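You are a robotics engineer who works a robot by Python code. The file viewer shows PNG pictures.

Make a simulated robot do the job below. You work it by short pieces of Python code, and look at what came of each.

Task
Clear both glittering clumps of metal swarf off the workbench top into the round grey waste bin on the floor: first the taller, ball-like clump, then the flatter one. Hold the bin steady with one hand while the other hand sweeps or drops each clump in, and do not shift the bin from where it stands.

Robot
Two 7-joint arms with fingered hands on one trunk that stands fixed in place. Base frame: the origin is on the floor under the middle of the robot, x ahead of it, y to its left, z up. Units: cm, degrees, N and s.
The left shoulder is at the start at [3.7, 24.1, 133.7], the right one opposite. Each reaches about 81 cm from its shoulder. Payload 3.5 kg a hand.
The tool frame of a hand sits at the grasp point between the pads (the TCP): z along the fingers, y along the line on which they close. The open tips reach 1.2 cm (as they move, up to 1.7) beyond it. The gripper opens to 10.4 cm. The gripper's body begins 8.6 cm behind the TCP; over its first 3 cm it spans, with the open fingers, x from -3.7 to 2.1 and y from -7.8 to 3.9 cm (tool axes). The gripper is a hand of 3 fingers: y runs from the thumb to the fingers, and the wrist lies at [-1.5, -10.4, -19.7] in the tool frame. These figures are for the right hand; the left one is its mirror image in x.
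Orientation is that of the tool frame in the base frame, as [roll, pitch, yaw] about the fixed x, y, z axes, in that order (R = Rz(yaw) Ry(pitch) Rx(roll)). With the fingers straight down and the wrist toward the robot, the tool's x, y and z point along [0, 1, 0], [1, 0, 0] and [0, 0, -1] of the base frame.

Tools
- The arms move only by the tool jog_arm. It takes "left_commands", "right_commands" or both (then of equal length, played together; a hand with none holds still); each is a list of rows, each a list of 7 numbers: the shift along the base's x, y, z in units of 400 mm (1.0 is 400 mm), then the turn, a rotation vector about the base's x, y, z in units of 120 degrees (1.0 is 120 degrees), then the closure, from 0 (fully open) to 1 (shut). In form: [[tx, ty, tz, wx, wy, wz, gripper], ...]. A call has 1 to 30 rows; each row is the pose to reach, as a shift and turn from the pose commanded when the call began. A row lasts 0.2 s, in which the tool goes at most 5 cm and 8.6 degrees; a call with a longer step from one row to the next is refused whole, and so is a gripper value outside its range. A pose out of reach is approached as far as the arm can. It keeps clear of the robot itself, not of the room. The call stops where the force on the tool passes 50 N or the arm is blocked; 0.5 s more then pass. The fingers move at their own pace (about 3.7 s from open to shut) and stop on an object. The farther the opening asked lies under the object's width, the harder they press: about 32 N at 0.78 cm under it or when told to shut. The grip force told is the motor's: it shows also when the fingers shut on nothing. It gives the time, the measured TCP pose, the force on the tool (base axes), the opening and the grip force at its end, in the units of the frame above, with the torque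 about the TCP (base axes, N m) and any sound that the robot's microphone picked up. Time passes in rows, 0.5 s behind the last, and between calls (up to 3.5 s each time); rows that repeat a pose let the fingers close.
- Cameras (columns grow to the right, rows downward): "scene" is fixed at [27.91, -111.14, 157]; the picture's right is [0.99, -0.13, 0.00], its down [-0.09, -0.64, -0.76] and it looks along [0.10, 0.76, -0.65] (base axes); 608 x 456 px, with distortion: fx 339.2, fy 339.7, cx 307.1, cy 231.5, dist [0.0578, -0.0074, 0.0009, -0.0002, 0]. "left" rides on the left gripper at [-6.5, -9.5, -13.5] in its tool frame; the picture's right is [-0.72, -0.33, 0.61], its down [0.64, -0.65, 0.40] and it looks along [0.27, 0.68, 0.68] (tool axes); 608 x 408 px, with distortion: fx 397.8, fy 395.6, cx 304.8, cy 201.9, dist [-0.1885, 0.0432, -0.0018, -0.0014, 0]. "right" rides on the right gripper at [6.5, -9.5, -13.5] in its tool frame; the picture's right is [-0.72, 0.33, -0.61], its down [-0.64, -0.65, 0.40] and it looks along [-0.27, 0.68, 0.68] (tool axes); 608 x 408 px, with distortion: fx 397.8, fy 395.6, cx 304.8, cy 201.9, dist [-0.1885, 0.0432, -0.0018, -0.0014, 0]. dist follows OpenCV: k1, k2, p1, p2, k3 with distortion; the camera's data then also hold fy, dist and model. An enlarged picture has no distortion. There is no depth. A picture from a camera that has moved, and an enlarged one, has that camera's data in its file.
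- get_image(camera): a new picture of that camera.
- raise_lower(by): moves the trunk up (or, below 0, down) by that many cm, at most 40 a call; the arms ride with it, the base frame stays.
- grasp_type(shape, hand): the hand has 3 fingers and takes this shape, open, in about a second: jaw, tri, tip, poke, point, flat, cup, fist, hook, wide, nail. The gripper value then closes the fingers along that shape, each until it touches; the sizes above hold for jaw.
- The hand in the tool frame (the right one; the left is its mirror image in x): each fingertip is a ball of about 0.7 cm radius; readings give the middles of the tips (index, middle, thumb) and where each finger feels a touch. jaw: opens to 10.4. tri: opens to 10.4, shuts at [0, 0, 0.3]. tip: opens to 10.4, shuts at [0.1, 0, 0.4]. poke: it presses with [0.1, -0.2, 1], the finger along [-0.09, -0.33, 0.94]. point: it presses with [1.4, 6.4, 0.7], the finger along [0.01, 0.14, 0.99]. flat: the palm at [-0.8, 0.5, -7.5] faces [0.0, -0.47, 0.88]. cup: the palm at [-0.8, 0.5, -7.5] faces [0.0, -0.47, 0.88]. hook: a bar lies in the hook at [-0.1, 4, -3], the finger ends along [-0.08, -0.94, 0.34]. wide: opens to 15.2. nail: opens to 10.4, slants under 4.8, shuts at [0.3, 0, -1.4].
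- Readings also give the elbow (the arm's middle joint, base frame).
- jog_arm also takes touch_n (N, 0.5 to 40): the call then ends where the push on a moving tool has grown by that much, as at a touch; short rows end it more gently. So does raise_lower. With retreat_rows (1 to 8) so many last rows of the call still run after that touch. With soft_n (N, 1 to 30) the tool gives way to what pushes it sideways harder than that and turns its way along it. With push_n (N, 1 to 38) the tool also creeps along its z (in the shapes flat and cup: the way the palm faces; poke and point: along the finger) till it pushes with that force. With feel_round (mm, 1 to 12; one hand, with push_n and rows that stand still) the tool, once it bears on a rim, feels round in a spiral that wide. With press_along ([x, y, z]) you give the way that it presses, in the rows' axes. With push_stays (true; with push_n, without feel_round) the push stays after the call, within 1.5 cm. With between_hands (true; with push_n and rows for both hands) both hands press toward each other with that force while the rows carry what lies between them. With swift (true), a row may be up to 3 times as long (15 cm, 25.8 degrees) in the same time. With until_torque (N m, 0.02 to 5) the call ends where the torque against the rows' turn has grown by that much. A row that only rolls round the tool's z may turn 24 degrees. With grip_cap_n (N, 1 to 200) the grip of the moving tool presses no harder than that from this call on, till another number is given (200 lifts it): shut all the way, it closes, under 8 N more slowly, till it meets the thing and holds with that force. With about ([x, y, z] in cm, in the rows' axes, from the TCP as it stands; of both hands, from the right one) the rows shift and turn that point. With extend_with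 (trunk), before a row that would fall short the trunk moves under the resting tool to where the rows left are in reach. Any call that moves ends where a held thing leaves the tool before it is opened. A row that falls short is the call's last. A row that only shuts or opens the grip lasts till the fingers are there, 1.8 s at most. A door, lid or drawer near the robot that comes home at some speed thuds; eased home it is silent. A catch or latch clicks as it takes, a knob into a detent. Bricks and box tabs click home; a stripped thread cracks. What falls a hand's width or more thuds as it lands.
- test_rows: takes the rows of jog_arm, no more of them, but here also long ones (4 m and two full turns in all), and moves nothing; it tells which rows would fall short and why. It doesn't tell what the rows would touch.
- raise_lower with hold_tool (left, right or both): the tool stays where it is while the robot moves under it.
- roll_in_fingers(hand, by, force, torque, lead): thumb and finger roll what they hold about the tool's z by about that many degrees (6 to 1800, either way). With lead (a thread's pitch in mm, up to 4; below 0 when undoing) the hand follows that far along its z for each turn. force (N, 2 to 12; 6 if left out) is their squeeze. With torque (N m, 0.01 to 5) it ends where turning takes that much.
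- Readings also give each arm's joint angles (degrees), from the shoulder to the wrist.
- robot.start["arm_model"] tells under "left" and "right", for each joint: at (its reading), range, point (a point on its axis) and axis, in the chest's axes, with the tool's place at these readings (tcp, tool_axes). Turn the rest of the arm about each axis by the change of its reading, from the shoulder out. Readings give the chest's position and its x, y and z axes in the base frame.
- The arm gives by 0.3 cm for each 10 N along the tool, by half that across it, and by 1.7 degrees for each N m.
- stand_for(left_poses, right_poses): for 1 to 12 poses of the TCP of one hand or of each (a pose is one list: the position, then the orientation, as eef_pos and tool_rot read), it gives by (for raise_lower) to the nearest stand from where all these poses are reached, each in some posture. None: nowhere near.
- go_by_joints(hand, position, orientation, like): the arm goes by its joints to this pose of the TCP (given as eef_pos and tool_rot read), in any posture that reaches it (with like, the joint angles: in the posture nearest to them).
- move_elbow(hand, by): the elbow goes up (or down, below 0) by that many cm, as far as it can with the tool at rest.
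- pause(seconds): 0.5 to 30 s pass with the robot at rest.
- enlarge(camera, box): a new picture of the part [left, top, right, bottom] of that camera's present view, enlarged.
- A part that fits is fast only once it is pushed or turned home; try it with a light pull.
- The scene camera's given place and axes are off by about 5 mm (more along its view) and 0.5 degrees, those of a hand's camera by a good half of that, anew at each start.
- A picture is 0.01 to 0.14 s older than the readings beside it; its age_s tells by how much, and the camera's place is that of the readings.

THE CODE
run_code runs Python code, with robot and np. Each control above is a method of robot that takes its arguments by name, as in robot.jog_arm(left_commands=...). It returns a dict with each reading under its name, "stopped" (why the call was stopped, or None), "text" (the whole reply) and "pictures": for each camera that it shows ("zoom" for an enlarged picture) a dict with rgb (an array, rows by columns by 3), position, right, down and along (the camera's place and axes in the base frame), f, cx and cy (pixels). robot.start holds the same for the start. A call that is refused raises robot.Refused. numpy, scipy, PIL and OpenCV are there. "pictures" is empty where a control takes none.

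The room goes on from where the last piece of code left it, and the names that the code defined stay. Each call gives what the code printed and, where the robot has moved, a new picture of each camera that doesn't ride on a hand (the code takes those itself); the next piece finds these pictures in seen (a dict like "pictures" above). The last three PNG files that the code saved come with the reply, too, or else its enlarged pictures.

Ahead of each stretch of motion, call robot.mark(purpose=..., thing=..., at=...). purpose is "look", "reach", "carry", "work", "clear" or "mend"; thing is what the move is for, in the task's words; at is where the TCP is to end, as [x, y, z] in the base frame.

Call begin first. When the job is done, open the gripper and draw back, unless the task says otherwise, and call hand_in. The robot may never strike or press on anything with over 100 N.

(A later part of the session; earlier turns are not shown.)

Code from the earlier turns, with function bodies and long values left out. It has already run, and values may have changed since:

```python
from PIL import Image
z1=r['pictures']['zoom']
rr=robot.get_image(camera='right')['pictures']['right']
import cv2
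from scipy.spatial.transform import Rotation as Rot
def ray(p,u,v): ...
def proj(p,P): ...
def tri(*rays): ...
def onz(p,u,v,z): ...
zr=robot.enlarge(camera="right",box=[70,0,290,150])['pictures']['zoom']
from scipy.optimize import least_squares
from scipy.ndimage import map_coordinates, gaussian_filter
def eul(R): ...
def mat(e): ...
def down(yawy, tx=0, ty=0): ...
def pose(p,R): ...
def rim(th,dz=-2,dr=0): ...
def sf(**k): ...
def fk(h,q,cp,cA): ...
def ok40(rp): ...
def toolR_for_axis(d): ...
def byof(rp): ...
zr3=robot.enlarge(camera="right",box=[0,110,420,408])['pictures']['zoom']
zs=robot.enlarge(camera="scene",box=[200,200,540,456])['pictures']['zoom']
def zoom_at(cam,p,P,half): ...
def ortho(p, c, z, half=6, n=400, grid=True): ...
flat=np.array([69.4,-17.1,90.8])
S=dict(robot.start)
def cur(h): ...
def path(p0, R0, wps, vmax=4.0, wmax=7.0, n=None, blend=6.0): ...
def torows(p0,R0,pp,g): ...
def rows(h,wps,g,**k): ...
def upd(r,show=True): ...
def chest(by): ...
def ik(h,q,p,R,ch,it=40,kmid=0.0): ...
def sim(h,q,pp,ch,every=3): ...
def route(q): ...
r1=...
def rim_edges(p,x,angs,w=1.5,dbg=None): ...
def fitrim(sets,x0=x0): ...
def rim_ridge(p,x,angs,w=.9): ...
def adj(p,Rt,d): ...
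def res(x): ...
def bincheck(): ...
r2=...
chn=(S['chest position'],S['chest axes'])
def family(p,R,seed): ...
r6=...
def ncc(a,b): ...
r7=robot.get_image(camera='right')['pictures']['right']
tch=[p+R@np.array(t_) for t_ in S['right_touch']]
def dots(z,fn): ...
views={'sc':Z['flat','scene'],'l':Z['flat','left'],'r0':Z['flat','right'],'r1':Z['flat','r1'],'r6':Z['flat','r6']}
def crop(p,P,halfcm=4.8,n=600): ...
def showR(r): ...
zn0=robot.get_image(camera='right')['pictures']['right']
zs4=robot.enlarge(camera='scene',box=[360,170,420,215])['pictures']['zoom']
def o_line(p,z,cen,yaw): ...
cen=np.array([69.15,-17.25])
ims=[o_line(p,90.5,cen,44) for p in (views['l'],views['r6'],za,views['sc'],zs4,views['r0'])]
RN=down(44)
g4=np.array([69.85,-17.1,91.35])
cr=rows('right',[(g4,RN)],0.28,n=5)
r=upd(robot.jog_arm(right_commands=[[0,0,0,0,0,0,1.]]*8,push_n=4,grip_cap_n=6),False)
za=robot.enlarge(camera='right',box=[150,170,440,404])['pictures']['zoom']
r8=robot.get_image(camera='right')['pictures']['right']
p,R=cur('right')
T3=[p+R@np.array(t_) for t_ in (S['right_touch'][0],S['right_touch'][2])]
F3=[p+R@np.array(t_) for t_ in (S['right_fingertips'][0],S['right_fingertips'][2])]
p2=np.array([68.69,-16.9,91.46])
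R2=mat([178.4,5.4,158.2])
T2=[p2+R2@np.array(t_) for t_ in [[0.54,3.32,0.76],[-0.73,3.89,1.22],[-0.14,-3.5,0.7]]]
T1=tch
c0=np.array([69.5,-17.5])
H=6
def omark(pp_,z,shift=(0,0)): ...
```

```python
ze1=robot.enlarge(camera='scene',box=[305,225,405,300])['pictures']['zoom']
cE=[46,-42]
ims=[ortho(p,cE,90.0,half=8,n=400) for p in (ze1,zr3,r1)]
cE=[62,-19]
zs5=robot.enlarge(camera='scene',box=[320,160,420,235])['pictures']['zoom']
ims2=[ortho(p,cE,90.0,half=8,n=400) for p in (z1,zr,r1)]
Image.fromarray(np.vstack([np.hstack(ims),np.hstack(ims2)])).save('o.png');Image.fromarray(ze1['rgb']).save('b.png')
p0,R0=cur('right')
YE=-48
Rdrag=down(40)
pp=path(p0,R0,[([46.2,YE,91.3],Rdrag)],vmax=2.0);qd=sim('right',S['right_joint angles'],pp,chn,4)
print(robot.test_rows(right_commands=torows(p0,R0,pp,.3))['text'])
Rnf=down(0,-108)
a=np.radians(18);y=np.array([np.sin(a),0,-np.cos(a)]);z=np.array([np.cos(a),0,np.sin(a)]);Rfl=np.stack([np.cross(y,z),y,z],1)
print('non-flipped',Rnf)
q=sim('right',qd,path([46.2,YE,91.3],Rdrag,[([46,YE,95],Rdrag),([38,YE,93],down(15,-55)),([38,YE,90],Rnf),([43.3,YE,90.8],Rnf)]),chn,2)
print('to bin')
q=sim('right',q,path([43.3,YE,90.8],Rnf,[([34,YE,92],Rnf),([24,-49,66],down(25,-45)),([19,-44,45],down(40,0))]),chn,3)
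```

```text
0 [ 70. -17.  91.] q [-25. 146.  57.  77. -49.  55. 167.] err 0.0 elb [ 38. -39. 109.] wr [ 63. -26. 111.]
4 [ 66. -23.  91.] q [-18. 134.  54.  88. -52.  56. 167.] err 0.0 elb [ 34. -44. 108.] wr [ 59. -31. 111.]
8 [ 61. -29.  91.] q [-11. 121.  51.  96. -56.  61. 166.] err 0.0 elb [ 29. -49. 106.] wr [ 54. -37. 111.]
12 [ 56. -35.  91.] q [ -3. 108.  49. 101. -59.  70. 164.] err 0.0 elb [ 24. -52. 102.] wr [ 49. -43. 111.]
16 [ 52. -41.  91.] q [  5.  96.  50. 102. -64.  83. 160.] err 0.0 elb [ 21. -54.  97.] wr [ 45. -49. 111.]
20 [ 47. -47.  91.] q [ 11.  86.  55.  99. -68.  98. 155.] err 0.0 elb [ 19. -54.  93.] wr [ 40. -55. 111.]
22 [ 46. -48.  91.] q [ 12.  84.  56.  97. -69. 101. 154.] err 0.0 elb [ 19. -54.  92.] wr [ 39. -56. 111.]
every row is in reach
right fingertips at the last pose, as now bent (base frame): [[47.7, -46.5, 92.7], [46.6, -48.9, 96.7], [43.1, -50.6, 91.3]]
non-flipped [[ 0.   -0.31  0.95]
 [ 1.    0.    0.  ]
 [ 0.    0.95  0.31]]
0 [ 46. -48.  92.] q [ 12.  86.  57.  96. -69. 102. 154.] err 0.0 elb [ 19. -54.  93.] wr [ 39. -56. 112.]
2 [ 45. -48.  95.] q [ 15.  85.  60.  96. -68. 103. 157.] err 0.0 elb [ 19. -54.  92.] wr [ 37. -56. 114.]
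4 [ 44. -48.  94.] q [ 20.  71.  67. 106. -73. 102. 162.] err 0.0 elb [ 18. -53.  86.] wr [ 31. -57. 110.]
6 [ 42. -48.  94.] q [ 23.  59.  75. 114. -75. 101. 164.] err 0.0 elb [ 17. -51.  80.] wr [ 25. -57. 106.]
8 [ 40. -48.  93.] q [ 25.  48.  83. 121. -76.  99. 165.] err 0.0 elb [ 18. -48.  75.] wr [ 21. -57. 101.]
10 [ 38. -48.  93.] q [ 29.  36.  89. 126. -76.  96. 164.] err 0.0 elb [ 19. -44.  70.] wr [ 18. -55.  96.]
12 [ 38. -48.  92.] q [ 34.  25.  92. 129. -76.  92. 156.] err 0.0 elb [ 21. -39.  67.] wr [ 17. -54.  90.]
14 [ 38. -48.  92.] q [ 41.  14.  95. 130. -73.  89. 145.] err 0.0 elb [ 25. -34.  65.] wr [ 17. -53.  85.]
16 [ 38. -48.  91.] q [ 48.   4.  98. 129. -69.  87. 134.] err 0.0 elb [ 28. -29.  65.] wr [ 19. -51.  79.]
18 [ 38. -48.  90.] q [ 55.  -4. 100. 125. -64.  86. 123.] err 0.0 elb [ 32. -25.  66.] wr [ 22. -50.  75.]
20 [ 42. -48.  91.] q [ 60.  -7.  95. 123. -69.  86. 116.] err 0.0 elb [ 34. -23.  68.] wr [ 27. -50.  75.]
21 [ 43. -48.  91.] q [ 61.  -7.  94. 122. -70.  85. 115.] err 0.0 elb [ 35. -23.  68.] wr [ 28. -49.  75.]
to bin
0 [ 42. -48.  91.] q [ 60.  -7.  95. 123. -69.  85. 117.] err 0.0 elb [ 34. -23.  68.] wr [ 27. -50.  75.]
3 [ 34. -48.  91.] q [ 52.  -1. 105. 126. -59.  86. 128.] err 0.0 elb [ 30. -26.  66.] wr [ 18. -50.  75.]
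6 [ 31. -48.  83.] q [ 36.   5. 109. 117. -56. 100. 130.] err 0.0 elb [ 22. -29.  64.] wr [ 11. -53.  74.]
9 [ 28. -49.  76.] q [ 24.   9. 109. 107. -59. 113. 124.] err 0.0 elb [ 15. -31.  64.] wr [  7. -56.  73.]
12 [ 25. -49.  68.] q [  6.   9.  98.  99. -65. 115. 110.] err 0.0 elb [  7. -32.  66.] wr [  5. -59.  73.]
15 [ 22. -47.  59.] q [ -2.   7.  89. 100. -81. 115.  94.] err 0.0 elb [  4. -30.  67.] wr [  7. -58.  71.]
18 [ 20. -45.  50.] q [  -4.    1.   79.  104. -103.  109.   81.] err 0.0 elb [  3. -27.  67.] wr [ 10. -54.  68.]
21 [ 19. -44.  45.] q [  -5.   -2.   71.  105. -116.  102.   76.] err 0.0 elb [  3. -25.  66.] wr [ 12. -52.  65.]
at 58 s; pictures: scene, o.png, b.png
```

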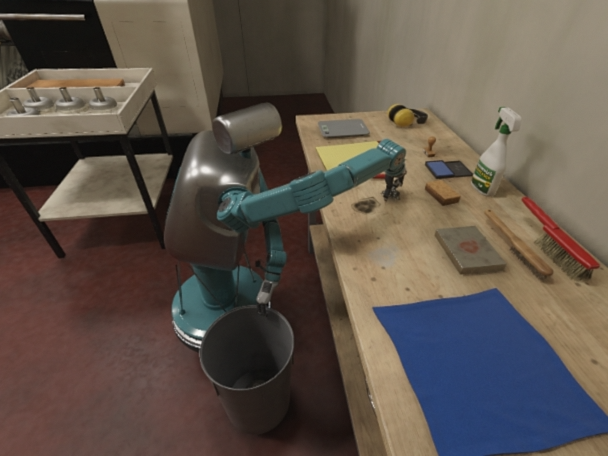

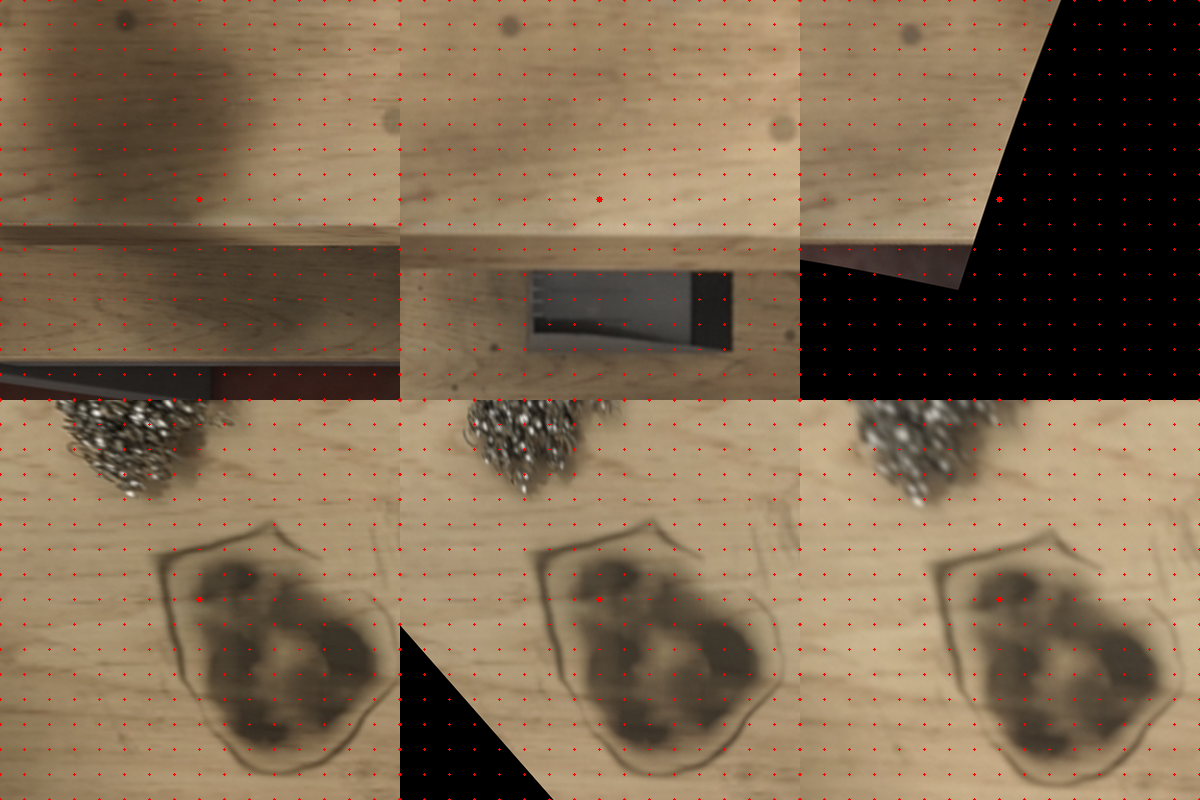

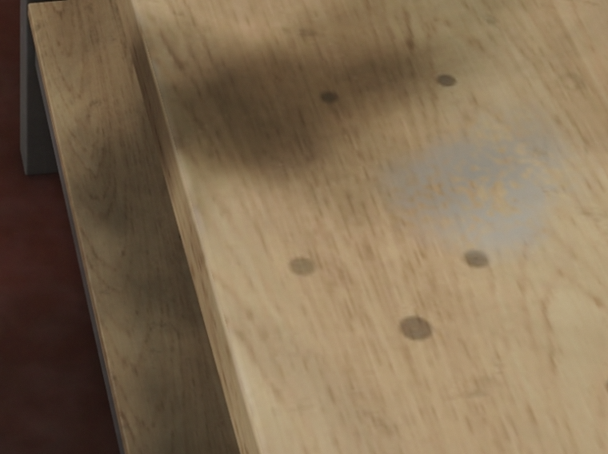

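```python
HA=np.array([0,.602,.799])
def flipR(tilt,yaw):
    a=np.radians(tilt);y=np.array([np.sin(a),0,-np.cos(a)]);z=np.array([np.cos(a),0,np.sin(a)])
    return Rot.from_euler('z',yaw,degrees=True).as_matrix()@np.stack([np.cross(y,z),y,z],1)
for YE in(-46,-52):
  pp=path(p0,R0,[([46.2,YE,91.3],Rdrag)],vmax=2.0);qd=sim('right',S['right_joint angles'],pp,chn,40)
  Rfl=flipR(18,0)
  rv=Rot.from_matrix(Rdrag.T@Rfl).as_rotvec();print(np.degrees(np.linalg.norm(rv)),rv/np.linalg.norm(rv))
  for sg in(1,-1):
    print('=== ',YE,sg)
    ang=np.linalg.norm(rv);ax=rv/ang;tot=ang if sg==1 else ang-2*np.pi
    Ri=lambda f:Rdrag@Rot.from_rotvec(ax*tot*f).as_matrix()
    q=sim('right',qd,path([46.2,YE,91.3],Rdrag,[([46,YE,96],Rdrag),([39,YE,97],Ri(.4)),([38,YE,91],Ri(1)),([43.3,YE,90.8],Rfl)]),chn,4)
    print('to bin')
    q=sim('right',q,path([43.3,YE,90.8],Rfl,[([36,YE-2,92],flipR(10,5)),([27,-52,68],flipR(-25,30)),([19,-44,45],flipR(-60,40))]),chn,4)
```

```text
0 [ 70. -17.  91.] q [-25. 146.  57.  77. -49.  55. 167.] err 0.0 elb [ 38. -39. 109.] wr [ 63. -26. 111.]
21 [ 46. -46.  91.] q [ 13.  84.  56. 102. -69. 100. 158.] err 0.0 elb [ 19. -54.  92.] wr [ 39. -54. 111.]
156.80509155861364 [ 0.28 -0.78 -0.56]
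===  -46 1
0 [ 46. -46.  92.] q [ 13.  85.  56. 101. -68. 100. 158.] err 0.0 elb [ 19. -54.  93.] wr [ 39. -54. 112.]
4 [ 44. -46.  96.] q [ 17.  90.  60. 104. -69. 106. 150.] err 0.0 elb [ 19. -54.  95.] wr [ 36. -50. 117.]
8 [ 41. -46.  97.] q [ 22.  86.  65. 119. -73. 114. 136.] err 0.0 elb [ 19. -54.  93.] wr [ 31. -45. 117.]
12 [ 39. -46.  96.] q [  4.  80.  89. 134. -76. 115. 117.] err 0.0 elb [ 16. -54.  91.] wr [ 26. -41. 114.]
16 [ 39. -46.  95.] q [-10.  67. 104. 144. -80. 106.  86.] err 1.0 elb [ 11. -53.  86.] wr [ 22. -41. 109.]
20 [ 38. -46.  93.] q [-35.  42. 113. 144. -74.  75.  36.] err 3.2 elb [ -1. -46.  84.] wr [ 18. -45. 104.]
24 [ 38. -46.  91.] q [-35.  25.  98. 144. -70.  56. -15.] err 2.2 elb [ -6. -39.  80.] wr [ 16. -47.  96.]
27 [ 43. -46.  91.] q [-50.  35.  92. 144. -80.  35.  -8.] err 1.8 elb [ -5. -44.  87.] wr [ 22. -47.  95.]
to bin
0 [ 42. -46.  91.] q [-52.  33.  94. 144. -76.  36. -11.] err 1.5 elb [ -6. -43.  88.] wr [ 21. -47.  95.]
4 [ 34. -49.  86.] q [-49.  22.  99. 135. -60.  65. -37.] err 0.0 elb [ -9. -38.  86.] wr [ 14. -51.  96.]
8 [ 28. -51.  72.] q [-52.  25.  82. 123. -73.  76. -61.] err 0.0 elb [ -8. -39.  87.] wr [ 14. -56.  88.]
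12 [ 23. -48.  58.] q [ -54.   26.   59.  127. -104.   68.  -60.] err 0.0 elb [ -8. -39.  87.] wr [ 16. -52.  79.]
16 [ 19. -44.  46.] q [ -45.   27.   31.  125. -142.   69.  -45.] err 0.0 elb [ -7. -39.  82.] wr [ 17. -44.  68.]
17 [ 19. -44.  45.] q [ -44.   27.   29.  125. -145.   69.  -44.] err 0.0 elb [ -6. -39.  81.] wr [ 17. -43.  67.]
===  -46 -1
0 [ 46. -46.  92.] q [ 13.  85.  56. 101. -68. 100. 158.] err 0.0 elb [ 19. -54.  93.] wr [ 39. -54. 112.]
4 [ 45. -46.  96.] q [ 15.  87.  58.  93. -61. 104. 171.] err 0.0 elb [ 19. -54.  94.] wr [ 38. -57. 114.]
8 [ 42. -46.  97.] q [-66.  73. 122.  92. -39.  88. 172.] err 2.5 elb [ 11. -54.  95.] wr [ 33. -63. 109.]
12 [ 40. -46.  97.] q [-66.  59. 106.  98. -19.  75. 172.] err 5.3 elb [  4. -51.  94.] wr [ 28. -65. 101.]
16 [ 39. -46.  96.] q [-66.  48.  90. 108.  -1.  61. 172.] err 7.3 elb [ -1. -48.  93.] wr [ 23. -62.  93.]
20 [ 39. -46.  95.] q [-66.  39.  77. 123.  17.  43. 172.] err 8.2 elb [ -4. -45.  93.] wr [ 21. -56.  87.]
24 [ 38. -46.  93.] q [-66.  30.  74. 142.  40.  18. 172.] err 7.8 elb [ -7. -42.  93.] wr [ 19. -47.  87.]
28 [ 38. -46.  92.] q [-66.  31.  74. 144.  62.   9. 172.] err 6.9 elb [ -7. -42.  93.] wr [ 20. -47.  87.]
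32 [ 40. -46.  91.] q [ -9.  29.  91. 144.  97. -77. 171.] err 2.0 elb [  3. -41.  72.] wr [ 18. -47.  95.]
34 [ 43. -46.  91.] q [-50.  35.  92. 144. 100. -35. 172.] err 1.8 elb [ -5. -44.  87.] wr [ 22. -47.  95.]
to bin
0 [ 42. -46.  91.] q [-41.  33.  92. 144. 100. -46. 172.] err 1.5 elb [ -4. -43.  84.] wr [ 21. -47.  95.]
4 [ 34. -49.  86.] q [-31.  25. 100. 135. 112. -81. 151.] err 0.0 elb [ -5. -39.  79.] wr [ 14. -51.  96.]
8 [ 28. -51.  72.] q [-36.  23.  84. 123.  99. -91. 123.] err 0.0 elb [ -6. -39.  80.] wr [ 14. -56.  88.]
12 [ 23. -48.  58.] q [-38.  18.  63. 127.  70. -85. 115.] err 0.0 elb [ -7. -36.  79.] wr [ 16. -52.  79.]
16 [ 19. -44.  46.] q [-35.  13.  37. 125.  34. -79. 120.] err 0.0 elb [ -7. -33.  77.] wr [ 17. -44.  68.]
17 [ 19. -44.  45.] q [-34.  13.  36. 124.  32. -79. 121.] err 0.0 elb [ -7. -32.  76.] wr [ 17. -43.  67.]
0 [ 70. -18.  91.] q [-25. 146.  57.  77. -49.  55. 167.] err 0.0 elb [ 38. -39. 109.] wr [ 63. -26. 111.]
24 [ 46. -52.  91.] q [ 11.  85.  57.  88. -70. 103. 146.] err 0.0 elb [ 19. -54.  93.] wr [ 39. -60. 111.]
156.80509155861364 [ 0.28 -0.78 -0.56]
===  -52 1
0 [ 46. -52.  92.] q [ 11.  87.  57.  87. -70. 104. 146.] err 0.0 elb [ 19. -54.  93.] wr [ 39. -60. 112.]
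4 [ 44. -52.  96.] q [ 16.  89.  61.  92. -73. 111. 138.] err 0.0 elb [ 19. -54.  95.] wr [ 36. -56. 117.]
8 [ 41. -52.  97.] q [ -4.  84.  90. 109. -78. 115. 122.] err 0.0 elb [ 17. -54.  93.] wr [ 31. -51. 117.]
12 [ 39. -52.  96.] q [-11.  75. 102. 124. -81. 113. 101.] err 0.0 elb [ 14. -54.  89.] wr [ 26. -47. 114.]
16 [ 39. -52.  95.] q [ -7.  61. 100. 137. -87. 106.  72.] err 0.0 elb [ 10. -52.  83.] wr [ 22. -46. 108.]
20 [ 38. -52.  93.] q [ -1.  43.  97. 143. -90.  97.  33.] err 0.0 elb [  8. -47.  75.] wr [ 18. -47. 101.]
24 [ 38. -52.  91.] q [  5.  30.  94. 138. -87.  92. -10.] err 0.0 elb [  8. -41.  70.] wr [ 16. -50.  95.]
27 [ 43. -52.  91.] q [  7.  32.  82. 137. -96.  86. -10.] err 0.0 elb [ 10. -43.  70.] wr [ 21. -50.  95.]
to bin
0 [ 42. -52.  91.] q [  7.  33.  84. 136. -94.  87. -11.] err 0.0 elb [ 10. -43.  70.] wr [ 21. -51.  95.]
4 [ 34. -53.  86.] q [ -3.  33.  99. 125. -80. 108. -27.] err 0.0 elb [  6. -43.  72.] wr [ 14. -56.  96.]
8 [ 28. -52.  72.] q [-12.  23.  89. 121. -92. 115. -57.] err 0.0 elb [  1. -39.  72.] wr [ 14. -57.  88.]
12 [ 23. -48.  58.] q [ -18.    9.   71.  127. -121.  105.  -74.] err 0.0 elb [ -2. -31.  71.] wr [ 16. -52.  78.]
16 [ 19. -44.  46.] q [ -21.   -2.   48.  125. -154.   90.  -78.] err 0.0 elb [ -3. -25.  71.] wr [ 17. -44.  68.]
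17 [ 19. -44.  45.] q [ -21.   -2.   47.  125. -156.   89.  -78.] err 0.0 elb [ -3. -25.  71.] wr [ 17. -43.  67.]
===  -52 -1
0 [ 46. -52.  92.] q [ 11.  87.  57.  87. -70. 104. 146.] err 0.0 elb [ 19. -54.  93.] wr [ 39. -60. 112.]
4 [ 45. -52.  96.] q [ 13.  90.  59.  78. -63. 108. 158.] err 0.0 elb [ 19. -54.  95.] wr [ 38. -63. 114.]
8 [ 42. -52.  97.] q [-66.  80. 128.  75. -47. 101. 172.] err 0.6 elb [ 15. -54.  95.] wr [ 34. -67. 110.]
12 [ 40. -52.  97.] q [-66.  66. 109.  79. -24.  87. 172.] err 4.4 elb [  8. -53.  94.] wr [ 28. -70. 102.]
16 [ 39. -52.  96.] q [-66.  55.  91.  91.  -3.  72. 172.] err 7.2 elb [  2. -50.  93.] wr [ 23. -68.  93.]
20 [ 39. -52.  95.] q [-66.  45.  77. 108.  16.  53. 172.] err 8.9 elb [ -2. -47.  93.] wr [ 21. -62.  86.]
24 [ 38. -52.  93.] q [-66.  35.  73. 130.  39.  26. 172.] err 9.0 elb [ -6. -43.  93.] wr [ 19. -53.  85.]
28 [ 38. -52.  92.] q [-42.  28.  92. 128. 128. -48. 118.] err 0.0 elb [ -6. -41.  84.] wr [ 16. -55.  94.]
32 [ 40. -52.  91.] q [-61.  28.  94. 137. 121. -29. 150.] err 0.0 elb [ -8. -41.  92.] wr [ 18. -50.  95.]
34 [ 43. -52.  91.] q [-66.  35.  94. 137. 114. -22. 158.] err 0.0 elb [ -6. -44.  94.] wr [ 21. -51.  95.]
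to bin
0 [ 42. -52.  91.] q [-64.  34.  95. 136. 117. -26. 155.] err 0.0 elb [ -6. -43.  93.] wr [ 21. -51.  95.]
4 [ 34. -53.  86.] q [-58.  26.  97. 125. 128. -60. 132.] err 0.0 elb [ -9. -40.  91.] wr [ 14. -56.  96.]
8 [ 28. -52.  72.] q [-61.  28.  80. 121. 113. -67. 115.] err 0.0 elb [ -8. -41.  91.] wr [ 14. -57.  88.]
12 [ 23. -48.  58.] q [-65.  32.  57. 127.  80. -56. 123.] err 0.0 elb [ -7. -42.  91.] wr [ 16. -52.  78.]
16 [ 19. -44.  46.] q [-51.  37.  27. 125.  39. -61. 146.] err 0.0 elb [ -5. -43.  85.] wr [ 17. -44.  68.]
17 [ 19. -44.  45.] q [-50.  37.  25. 124.  36. -62. 147.] err 0.0 elb [ -5. -43.  84.] wr [ 17. -43.  67.]
at 58 s; pictures: none, as the robot has not moved
```

```python
print('cloth corner',onz(zs,313,194,90))
g5=np.array([69.6,-17.3,91.35]);RS=down(54)
robot.mark(purpose='mend',thing='flatter clump of swarf',at=[float(v) for v in g5])
p0,R0=cur('right')
r=upd(robot.jog_arm(right_commands=rows('right',[(p0+[0,0,1.0],down(48))],[.45,.35,.3],n=3)),False)
r=upd(robot.grasp_type(shape='jaw',hand='right'),False);showR(r)
r=upd(robot.jog_arm(right_commands=rows('right',[(g5,RS)],np.linspace(.08,.2,4),n=4)),False);showR(r)
r=upd(robot.jog_arm(right_commands=[[0,0,0,0,0,0,.2]]*2+[[0,0,0,0,0,0,1.]]*4,push_n=4,grip_cap_n=5),False);showR(r)
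def normals(r):
    p,R=cur('right');print('tips',[(p+R@np.array(a)).round(2) for a in S['right_fingertips']]);print('offs',[(R@(np.array(b)-np.array(a))).round(2) if b else None for a,b in zip(S['right_fingertips'],r.get('right_touch',[None]*3))])
normals(r)
za=robot.enlarge(camera='right',box=[150,170,440,404])['pictures']['zoom'];Image.fromarray(za['rgb']).save('a.png')
Image.fromarray(robot.enlarge(camera='scene',box=[360,165,420,210])['pictures']['zoom']['rgb']).save('b.png')
```

```text
cloth corner [ 50.47 -62.81  90.  ]
None 59.7 None
  right_eef_pos [69.56, -17.1, 92.95]
  right_tool_rot [179.0, 0.2, 137.5]
  right_ft_force [-3.9, -4.2, 16.1]
  right_torque [0.37, -0.45, 0.0]
  right_width 8.69
  right_finger_force 0.1
  right_shape jaw
  right_fingertips [[0.62, 5.65, 0.33], [-0.98, 4.01, 0.26], [0.02, -5.94, 0.15]]
  right_touch [None, [-0.69, 3.97, 0.99], None]
  right_joint angles [-25.4, 146.9, 60.2, 72.0, -46.6, 58.4, 161.1]
  right_elbow [39.0, -38.38, 108.51]
None 61.1 None
  right_eef_pos [69.89, -17.39, 91.25]
  right_tool_rot [179.7, -0.1, 143.8]
  right_ft_force [0.5, -1.8, 11.2]
  right_torque [0.19, -0.25, -0.14]
  right_width 9.36
  right_finger_force 5.0
  right_shape jaw
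  right_fingertips [[0.44, 5.09, 0.57], [-1.3, 5.51, 0.38], [0.05, -4.73, 0.43]]
  right_touch [[0.63, 4.84, 1.0], [-0.87, 5.72, 1.17], [0.32, -5.3, 1.12]]
  right_joint angles [-30.6, 146.5, 64.5, 68.9, -46.2, 61.6, 153.1]
  right_elbow [39.99, -38.7, 106.78]
stopped in row 6 (right hand): the held thing left the tool; the commanded pose is now the measured one 62.9 None
  right_eef_pos [69.86, -17.26, 91.27]
  right_tool_rot [179.9, -0.2, 144.2]
  right_ft_force [0.6, 0.4, 0.7]
  right_mean force [1.28, -0.65, 5.91]
  right_torque [0.02, -0.02, 0.01]
  right_width 8.18
  right_finger_force 4.5
  right_shape jaw
  right_fingertips [[0.51, 4.58, 0.53], [-1.11, 4.94, 0.42], [0.05, -4.07, 0.41]]
  right_touch [None, [-1.02, 5.05, 1.25], None]
  right_joint angles [-30.3, 146.9, 64.4, 68.5, -45.8, 62.1, 152.9]
  right_elbow [40.12, -38.49, 106.93]
tips [array([ 72.12, -13.25,  90.75]), array([ 73.65, -13.9 ,  90.85]), array([ 67.44, -20.53,  90.85])]
offs [None, array([-0.01,  0.14, -0.83]), None]
at 63 s; pictures: scene, a.png, b.png
```

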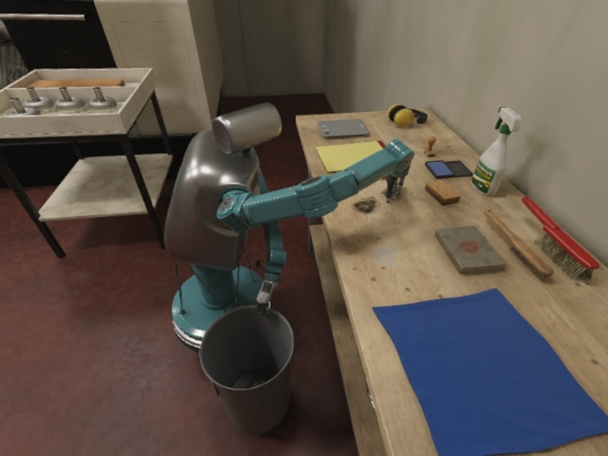

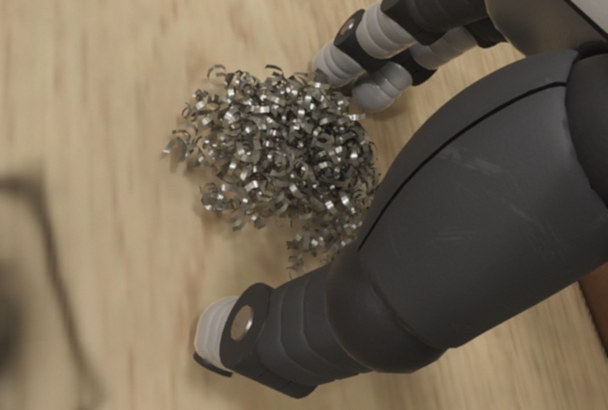

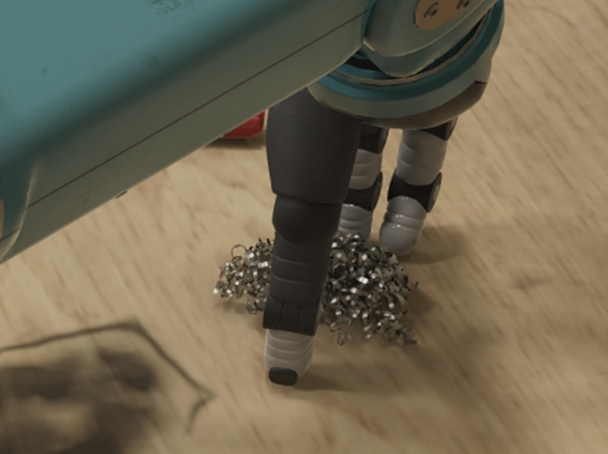

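```python
r=upd(robot.jog_arm(right_commands=[[0,0,0,0,0,0,1.]]*6,push_n=3,grip_cap_n=6),False);showR(r);normals(r)
za=robot.enlarge(camera='right',box=[150,170,440,404])['pictures']['zoom'];Image.fromarray(za['rgb']).save('a.png')
Image.fromarray(robot.enlarge(camera='scene',box=[360,165,420,210])['pictures']['zoom']['rgb']).save('b.png')
```

```text
None 64.4 None
  right_eef_pos [69.84, -17.24, 91.23]
  right_tool_rot [-179.9, -0.1, 144.1]
  right_ft_force [-0.5, -0.5, 4.0]
  right_mean force [0.05, 0.27, 2.46]
  right_torque [0.04, -0.01, 0.03]
  right_width 7.59
  right_finger_force 5.0
  right_shape jaw
  right_fingertips [[0.61, 4.43, 0.38], [-1.07, 4.58, 0.43], [0.08, -4.06, 0.35]]
  right_touch [[0.43, 4.04, 0.92], [-0.99, 4.68, 1.26], [0.09, -3.85, 0.96]]
  right_joint angles [-30.3, 146.9, 64.3, 68.6, -45.8, 62.0, 152.9]
  right_elbow [40.12, -38.49, 106.93]
tips [array([ 71.94, -13.29,  90.84]), array([ 73.39, -14.16,  90.79]), array([ 67.39, -20.48,  90.89])]
offs [array([-0.08, -0.42, -0.54]), array([-0.01,  0.13, -0.83]), array([ 0.11,  0.18, -0.61])]
at 64 s; pictures: scene, a.png, b.png
```

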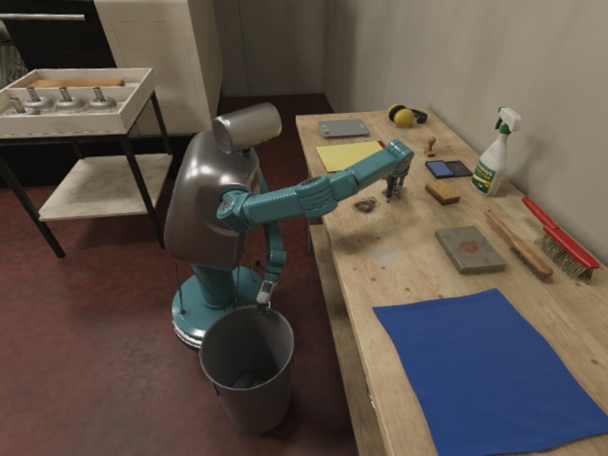

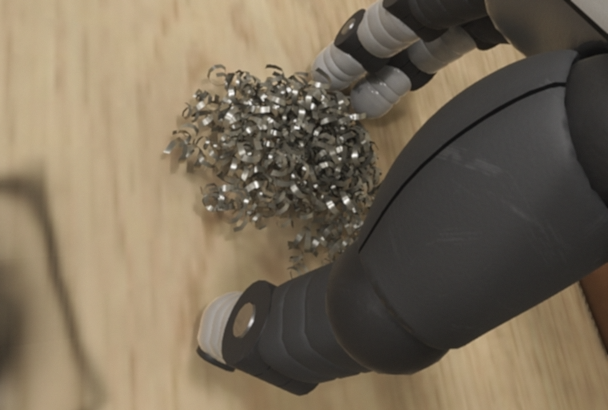

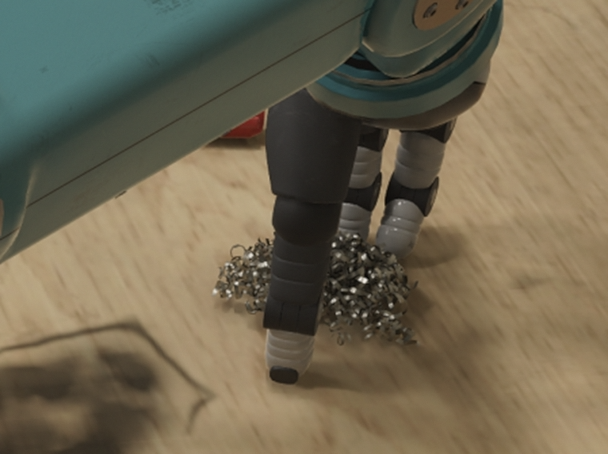

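```python
zref=za;pref,Rref=cur('right')
endS=np.array([45.8,-50.3,91.55]);dS=np.array([np.cos(np.radians(54)),np.sin(np.radians(54)),0])
robot.mark(purpose='work',thing='flatter clump of swarf',at=[float(v) for v in endS])
p0,R0=cur('right')
mid=endS+dS*10
cr=rows('right',[(np.r_[(p0-dS*.6)[:2],91.55],RS),(mid,RS)],.37,vmax=2.0)
t=robot.test_rows(right_commands=cr)['text'];print(len(cr),t)
if t.startswith('every row'):
    r=upd(robot.jog_arm(right_commands=cr,grip_cap_n=2),False);showR(r);normals(r)
    za=robot.enlarge(camera='right',box=[150,170,440,404])['pictures']['zoom'];Image.fromarray(np.hstack([zref['rgb'],za['rgb']])).save('a.png')
    r9=robot.get_image(camera='right')['pictures']['right'];Image.fromarray(r9['rgb']).save('r.png')
    zs6=robot.enlarge(camera='scene',box=[315,225,395,285])['pictures']['zoom'];Image.fromarray(zs6['rgb']).save('b.png')
```

```text
19 every row is in reach
right fingertips at the last pose, as now bent (base frame): [[54.0, -38.4, 90.9], [55.4, -39.2, 90.9], [49.4, -45.5, 90.9]]
None 68.5 None
  right_eef_pos [52.05, -42.24, 91.41]
  right_tool_rot [180.0, -0.1, 144.1]
  right_ft_force [0.6, 0.8, 2.2]
  right_torque [0.03, -0.07, 0.02]
  right_width 6.51
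  right_finger_force 0.8
  right_shape jaw
  right_fingertips [[0.56, 4.2, 0.39], [-1.12, 4.23, 0.41], [-0.02, -3.85, 0.33]]
  right_touch [[0.59, 3.83, 0.81], [-1.11, 3.86, 0.96], [0.09, -3.22, 0.8]]
  right_joint angles [-6.1, 99.0, 59.1, 91.9, -55.9, 88.2, 142.2]
  right_elbow [22.34, -53.5, 98.16]
tips [array([ 54.06, -38.51,  91.02]), array([ 55.44, -39.47,  91.  ]), array([ 49.81, -45.37,  91.08])]
offs [array([-0.24, -0.28, -0.42]), array([-0.23, -0.29, -0.55]), array([ 0.28,  0.58, -0.47])]
at 69 s; pictures: scene, a.png, r.png, b.png
```

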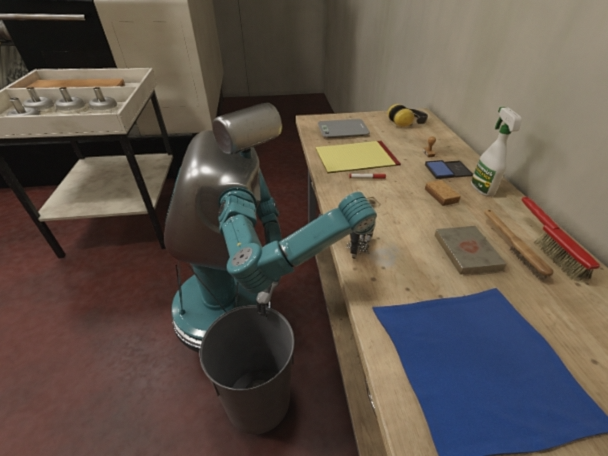

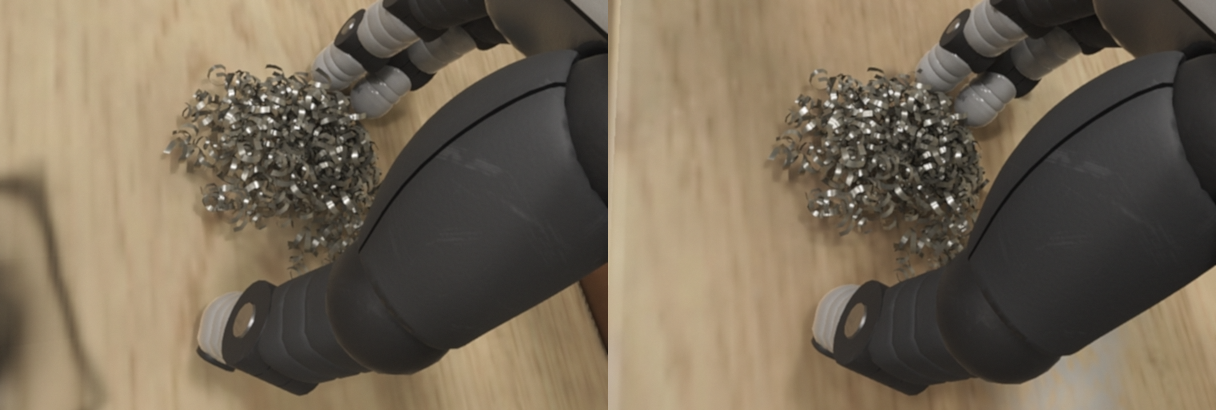

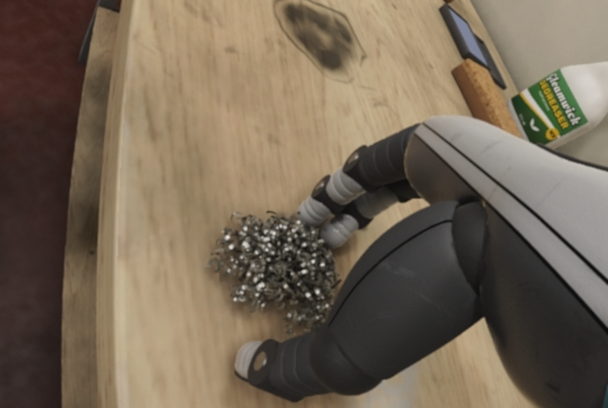

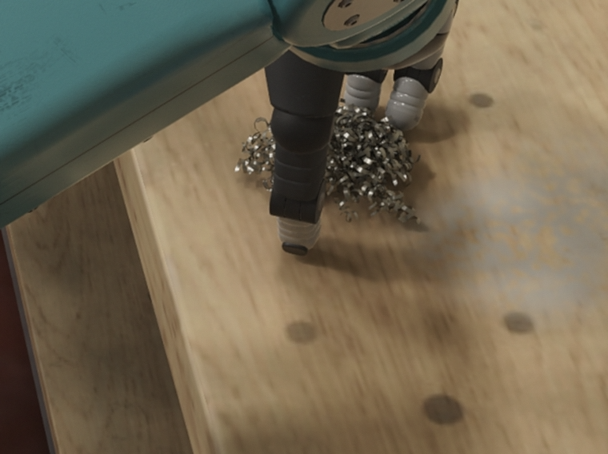

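```python
def cadj(p,d):
    q=dict(p);A=np.stack([p['right'],p['down'],p['along']],1);dR=Rot.from_rotvec(A@np.radians(d[3:6])).as_matrix()
    q['position']=p['position']+A@d[:3]
    for k in('right','down','along'):q[k]=dR@p[k]
    return q
feats={'corner':((63.3,-16.7),r1),'tip':((64.4,-21.1),r1),'low':((55.6,-20.5),r1),'k1':((52.6,-38.5),r1)}
vs={'r0':rr,'r1':r1,'r2':r2,'r6':r6,'r7':r7,'zn0':zn0,'r8':r8,'r9':r9}
obs=[]
hp=lambda im:(lambda g:(gaussian_filter(g,2)-gaussian_filter(g,15)).astype(np.float32))(im[...,1].astype(float))
for i,(fn,(c,pv)) in enumerate(feats.items()):
    T=hp(ortho(pv,c,90,half=2.2,n=177,grid=False))[48:-48,48:-48]
    for vn,p in vs.items():
        uv=proj(p,[[c[0]+a,c[1]+b,90] for a in(-1.3,1.3) for b in(-1.3,1.3)])
        if uv.min()<0 or uv[:,0].max()>607 or uv[:,1].max()>407 or np.dot(np.r_[c,90]-p['position'],p['along'])<8:continue
        m=cv2.matchTemplate(hp(ortho(p,c,90,half=2.2,n=177,grid=False)),T,cv2.TM_CCOEFF_NORMED);_,mx,_,loc=cv2.minMaxLoc(m)
        P=np.array([c[0]-(loc[1]-48)*.025,c[1]-(loc[0]-48)*.025,90]);print(fn,vn,round(mx,2),P[:2])
        if mx>.7:obs.append((i,p,proj(p,P)[0]))
def res(x):
    o=[(onz(cadj(p,x[:6]),*uv,90)[:2]-x[6+2*i:8+2*i])/(.04+.002*np.linalg.norm(np.r_[x[6+2*i:8+2*i],90]-p['position'])) for i,p,uv in obs]
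    return np.r_[np.ravel(o),x[:3]/.25,x[3:6]/.3]
f=least_squares(res,np.r_[np.zeros(6),np.ravel([v[0] for v in feats.values()])]);print(f.x,np.std(f.fun));DR=f.x[:6]
c=[50,-42]
Image.fromarray(np.hstack([ortho(cadj(r9,DR),c,90,half=7,n=600),ortho(cadj(za,DR),c,90.5,half=7,n=600)])).save('o.png')
p,R=cur('right');tips=[p+R@np.array(t_) for t_ in S['right_fingertips']];tch=[p+R@np.array(t_) for t_ in S['right_touch']];dots(cadj(za,DR),'a.png')
```

```text
corner r0 0.99 [ 63.75 -16.68]
corner r1 1.0 [ 63.3 -16.7]
corner r2 0.99 [ 63.15 -16.9 ]
corner r6 0.99 [ 63.15 -17.07]
corner r7 0.99 [ 63.15 -17.18]
corner zn0 0.99 [ 63.25 -17.12]
corner r8 0.99 [ 63.25 -17.18]
corner r9 0.98 [ 63.5  -16.68]
tip r0 0.99 [ 64.85 -21.08]
tip r1 1.0 [ 64.4 -21.1]
tip r2 0.99 [ 64.28 -21.28]
tip r6 0.98 [ 64.25 -21.48]
tip r7 0.73 [ 64.3  -21.43]
tip zn0 0.86 [ 64.38 -21.45]
tip r9 0.98 [ 64.58 -21.12]
low r0 0.99 [ 56.02 -20.48]
low r1 1.0 [ 55.6 -20.5]
k1 r0 0.98 [ 52.95 -38.42]
k1 r1 1.0 [ 52.6 -38.5]
k1 r9 0.26 [ 53.1  -38.58]
[ -0.03   0.     0.07  -0.42   0.14  -0.2   63.26 -17.25  64.38 -21.55
  55.64 -20.91  52.64 -38.74] 0.4539980676150676
at 69 s; pictures: o.png, a.png
```

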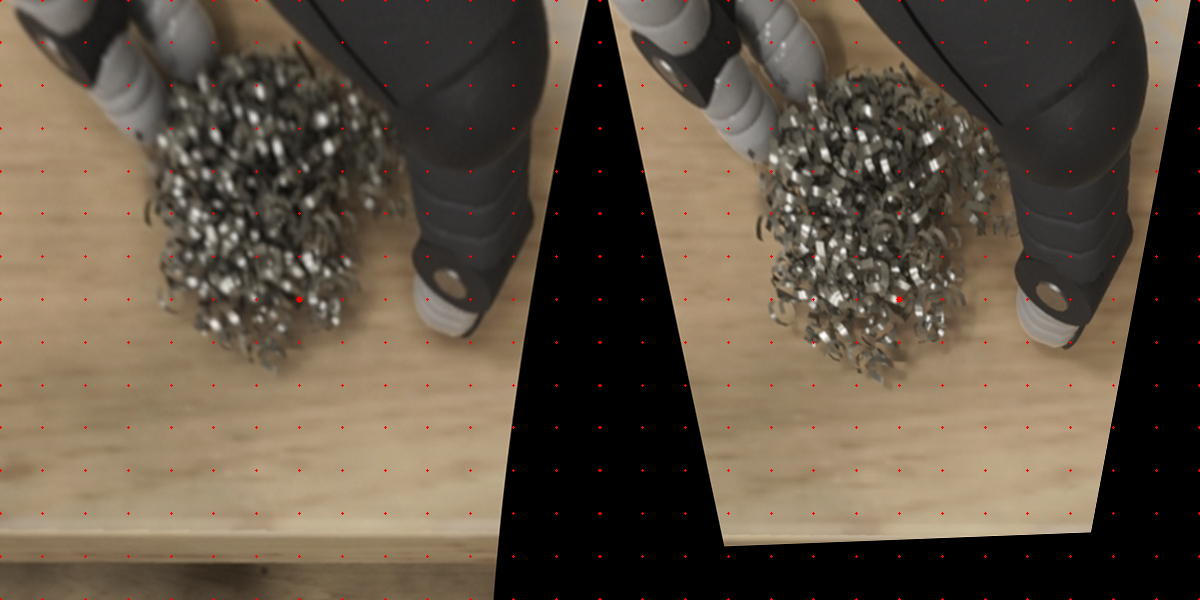

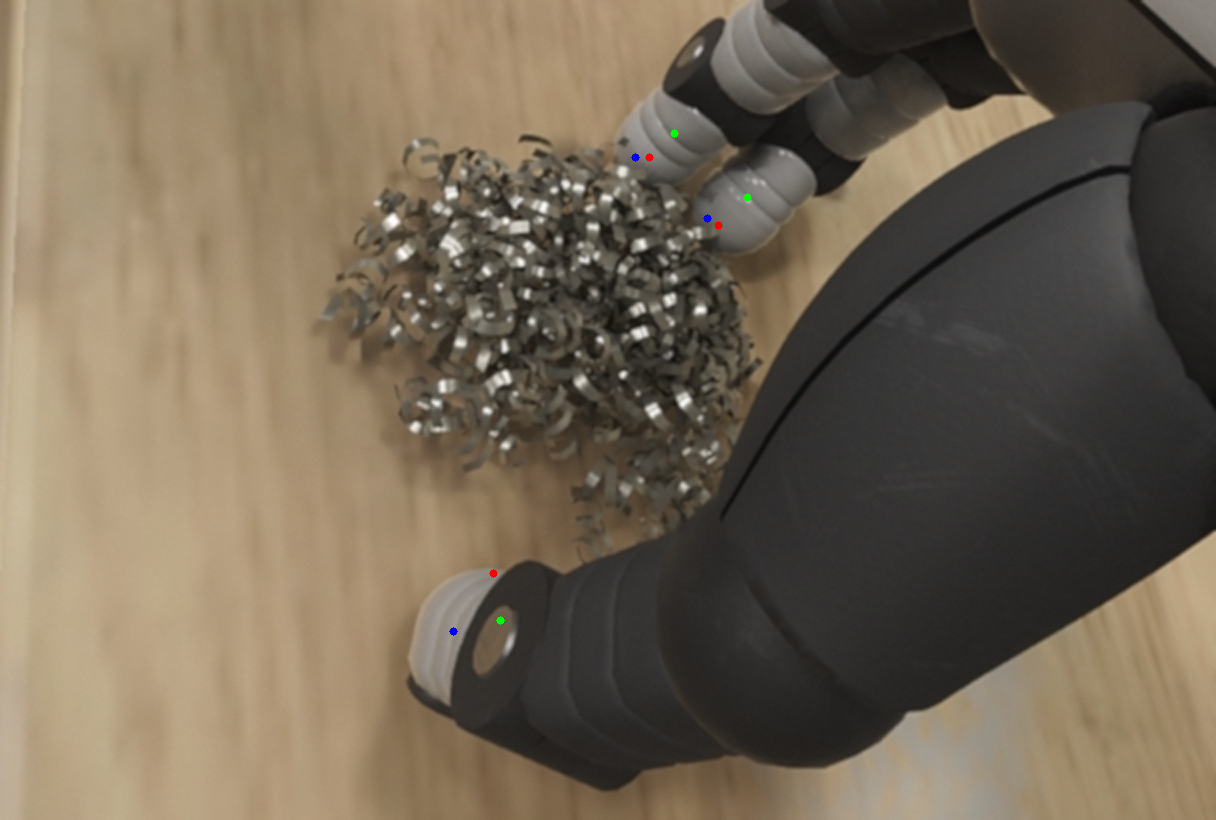

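```python
endS=np.array([45.85,-50.8,91.45])
cr=rows('right',[(endS,RS)],.37,vmax=1.3)
t=robot.test_rows(right_commands=cr)['text'];print(len(cr),t)
if t.startswith('every row'):
    r=upd(robot.jog_arm(right_commands=cr),False);showR(r);normals(r)
    za=robot.enlarge(camera='right',box=[150,170,440,404])['pictures']['zoom'];Image.fromarray(za['rgb']).save('a.png')
    r10=robot.get_image(camera='right')['pictures']['right']
    c=[46,-50]
    Image.fromarray(np.hstack([ortho(cadj(za,DR),c,90,half=6,n=600),ortho(cadj(za,DR),c,90.5,half=6,n=600)])).save('o.png')
    zs6=robot.enlarge(camera='scene',box=[305,240,385,300])['pictures']['zoom'];Image.fromarray(zs6['rgb']).save('b.png')
```

```text
12 every row is in reach
right fingertips at the last pose, as now bent (base frame): [[47.6, -47.1, 91.0], [49.0, -48.1, 91.0], [43.4, -53.9, 91.1]]
None 71.3 None
  right_eef_pos [45.59, -51.01, 91.47]
  right_tool_rot [-179.9, -0.1, 144.1]
  right_ft_force [0.5, 0.2, 0.5]
  right_torque [-0.01, -0.03, 0.01]
  right_width 6.5
  right_finger_force 0.8
  right_shape jaw
  right_fingertips [[0.56, 4.04, 0.38], [-1.12, 4.23, 0.41], [-0.02, -3.85, 0.33]]
  right_touch [[0.62, 3.66, 0.89], None, [0.0, -3.44, 0.9]]
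  right_joint angles [2.0, 89.1, 62.0, 84.3, -61.8, 106.1, 133.7]
  right_elbow [19.54, -54.06, 94.51]
tips [array([ 47.5 , -47.41,  91.08]), array([ 48.98, -48.24,  91.05]), array([ 43.35, -54.14,  91.15])]
offs [array([-0.27, -0.27, -0.51]), None, array([ 0.22,  0.34, -0.57])]
at 71 s; pictures: scene, a.png, o.png, b.png
```

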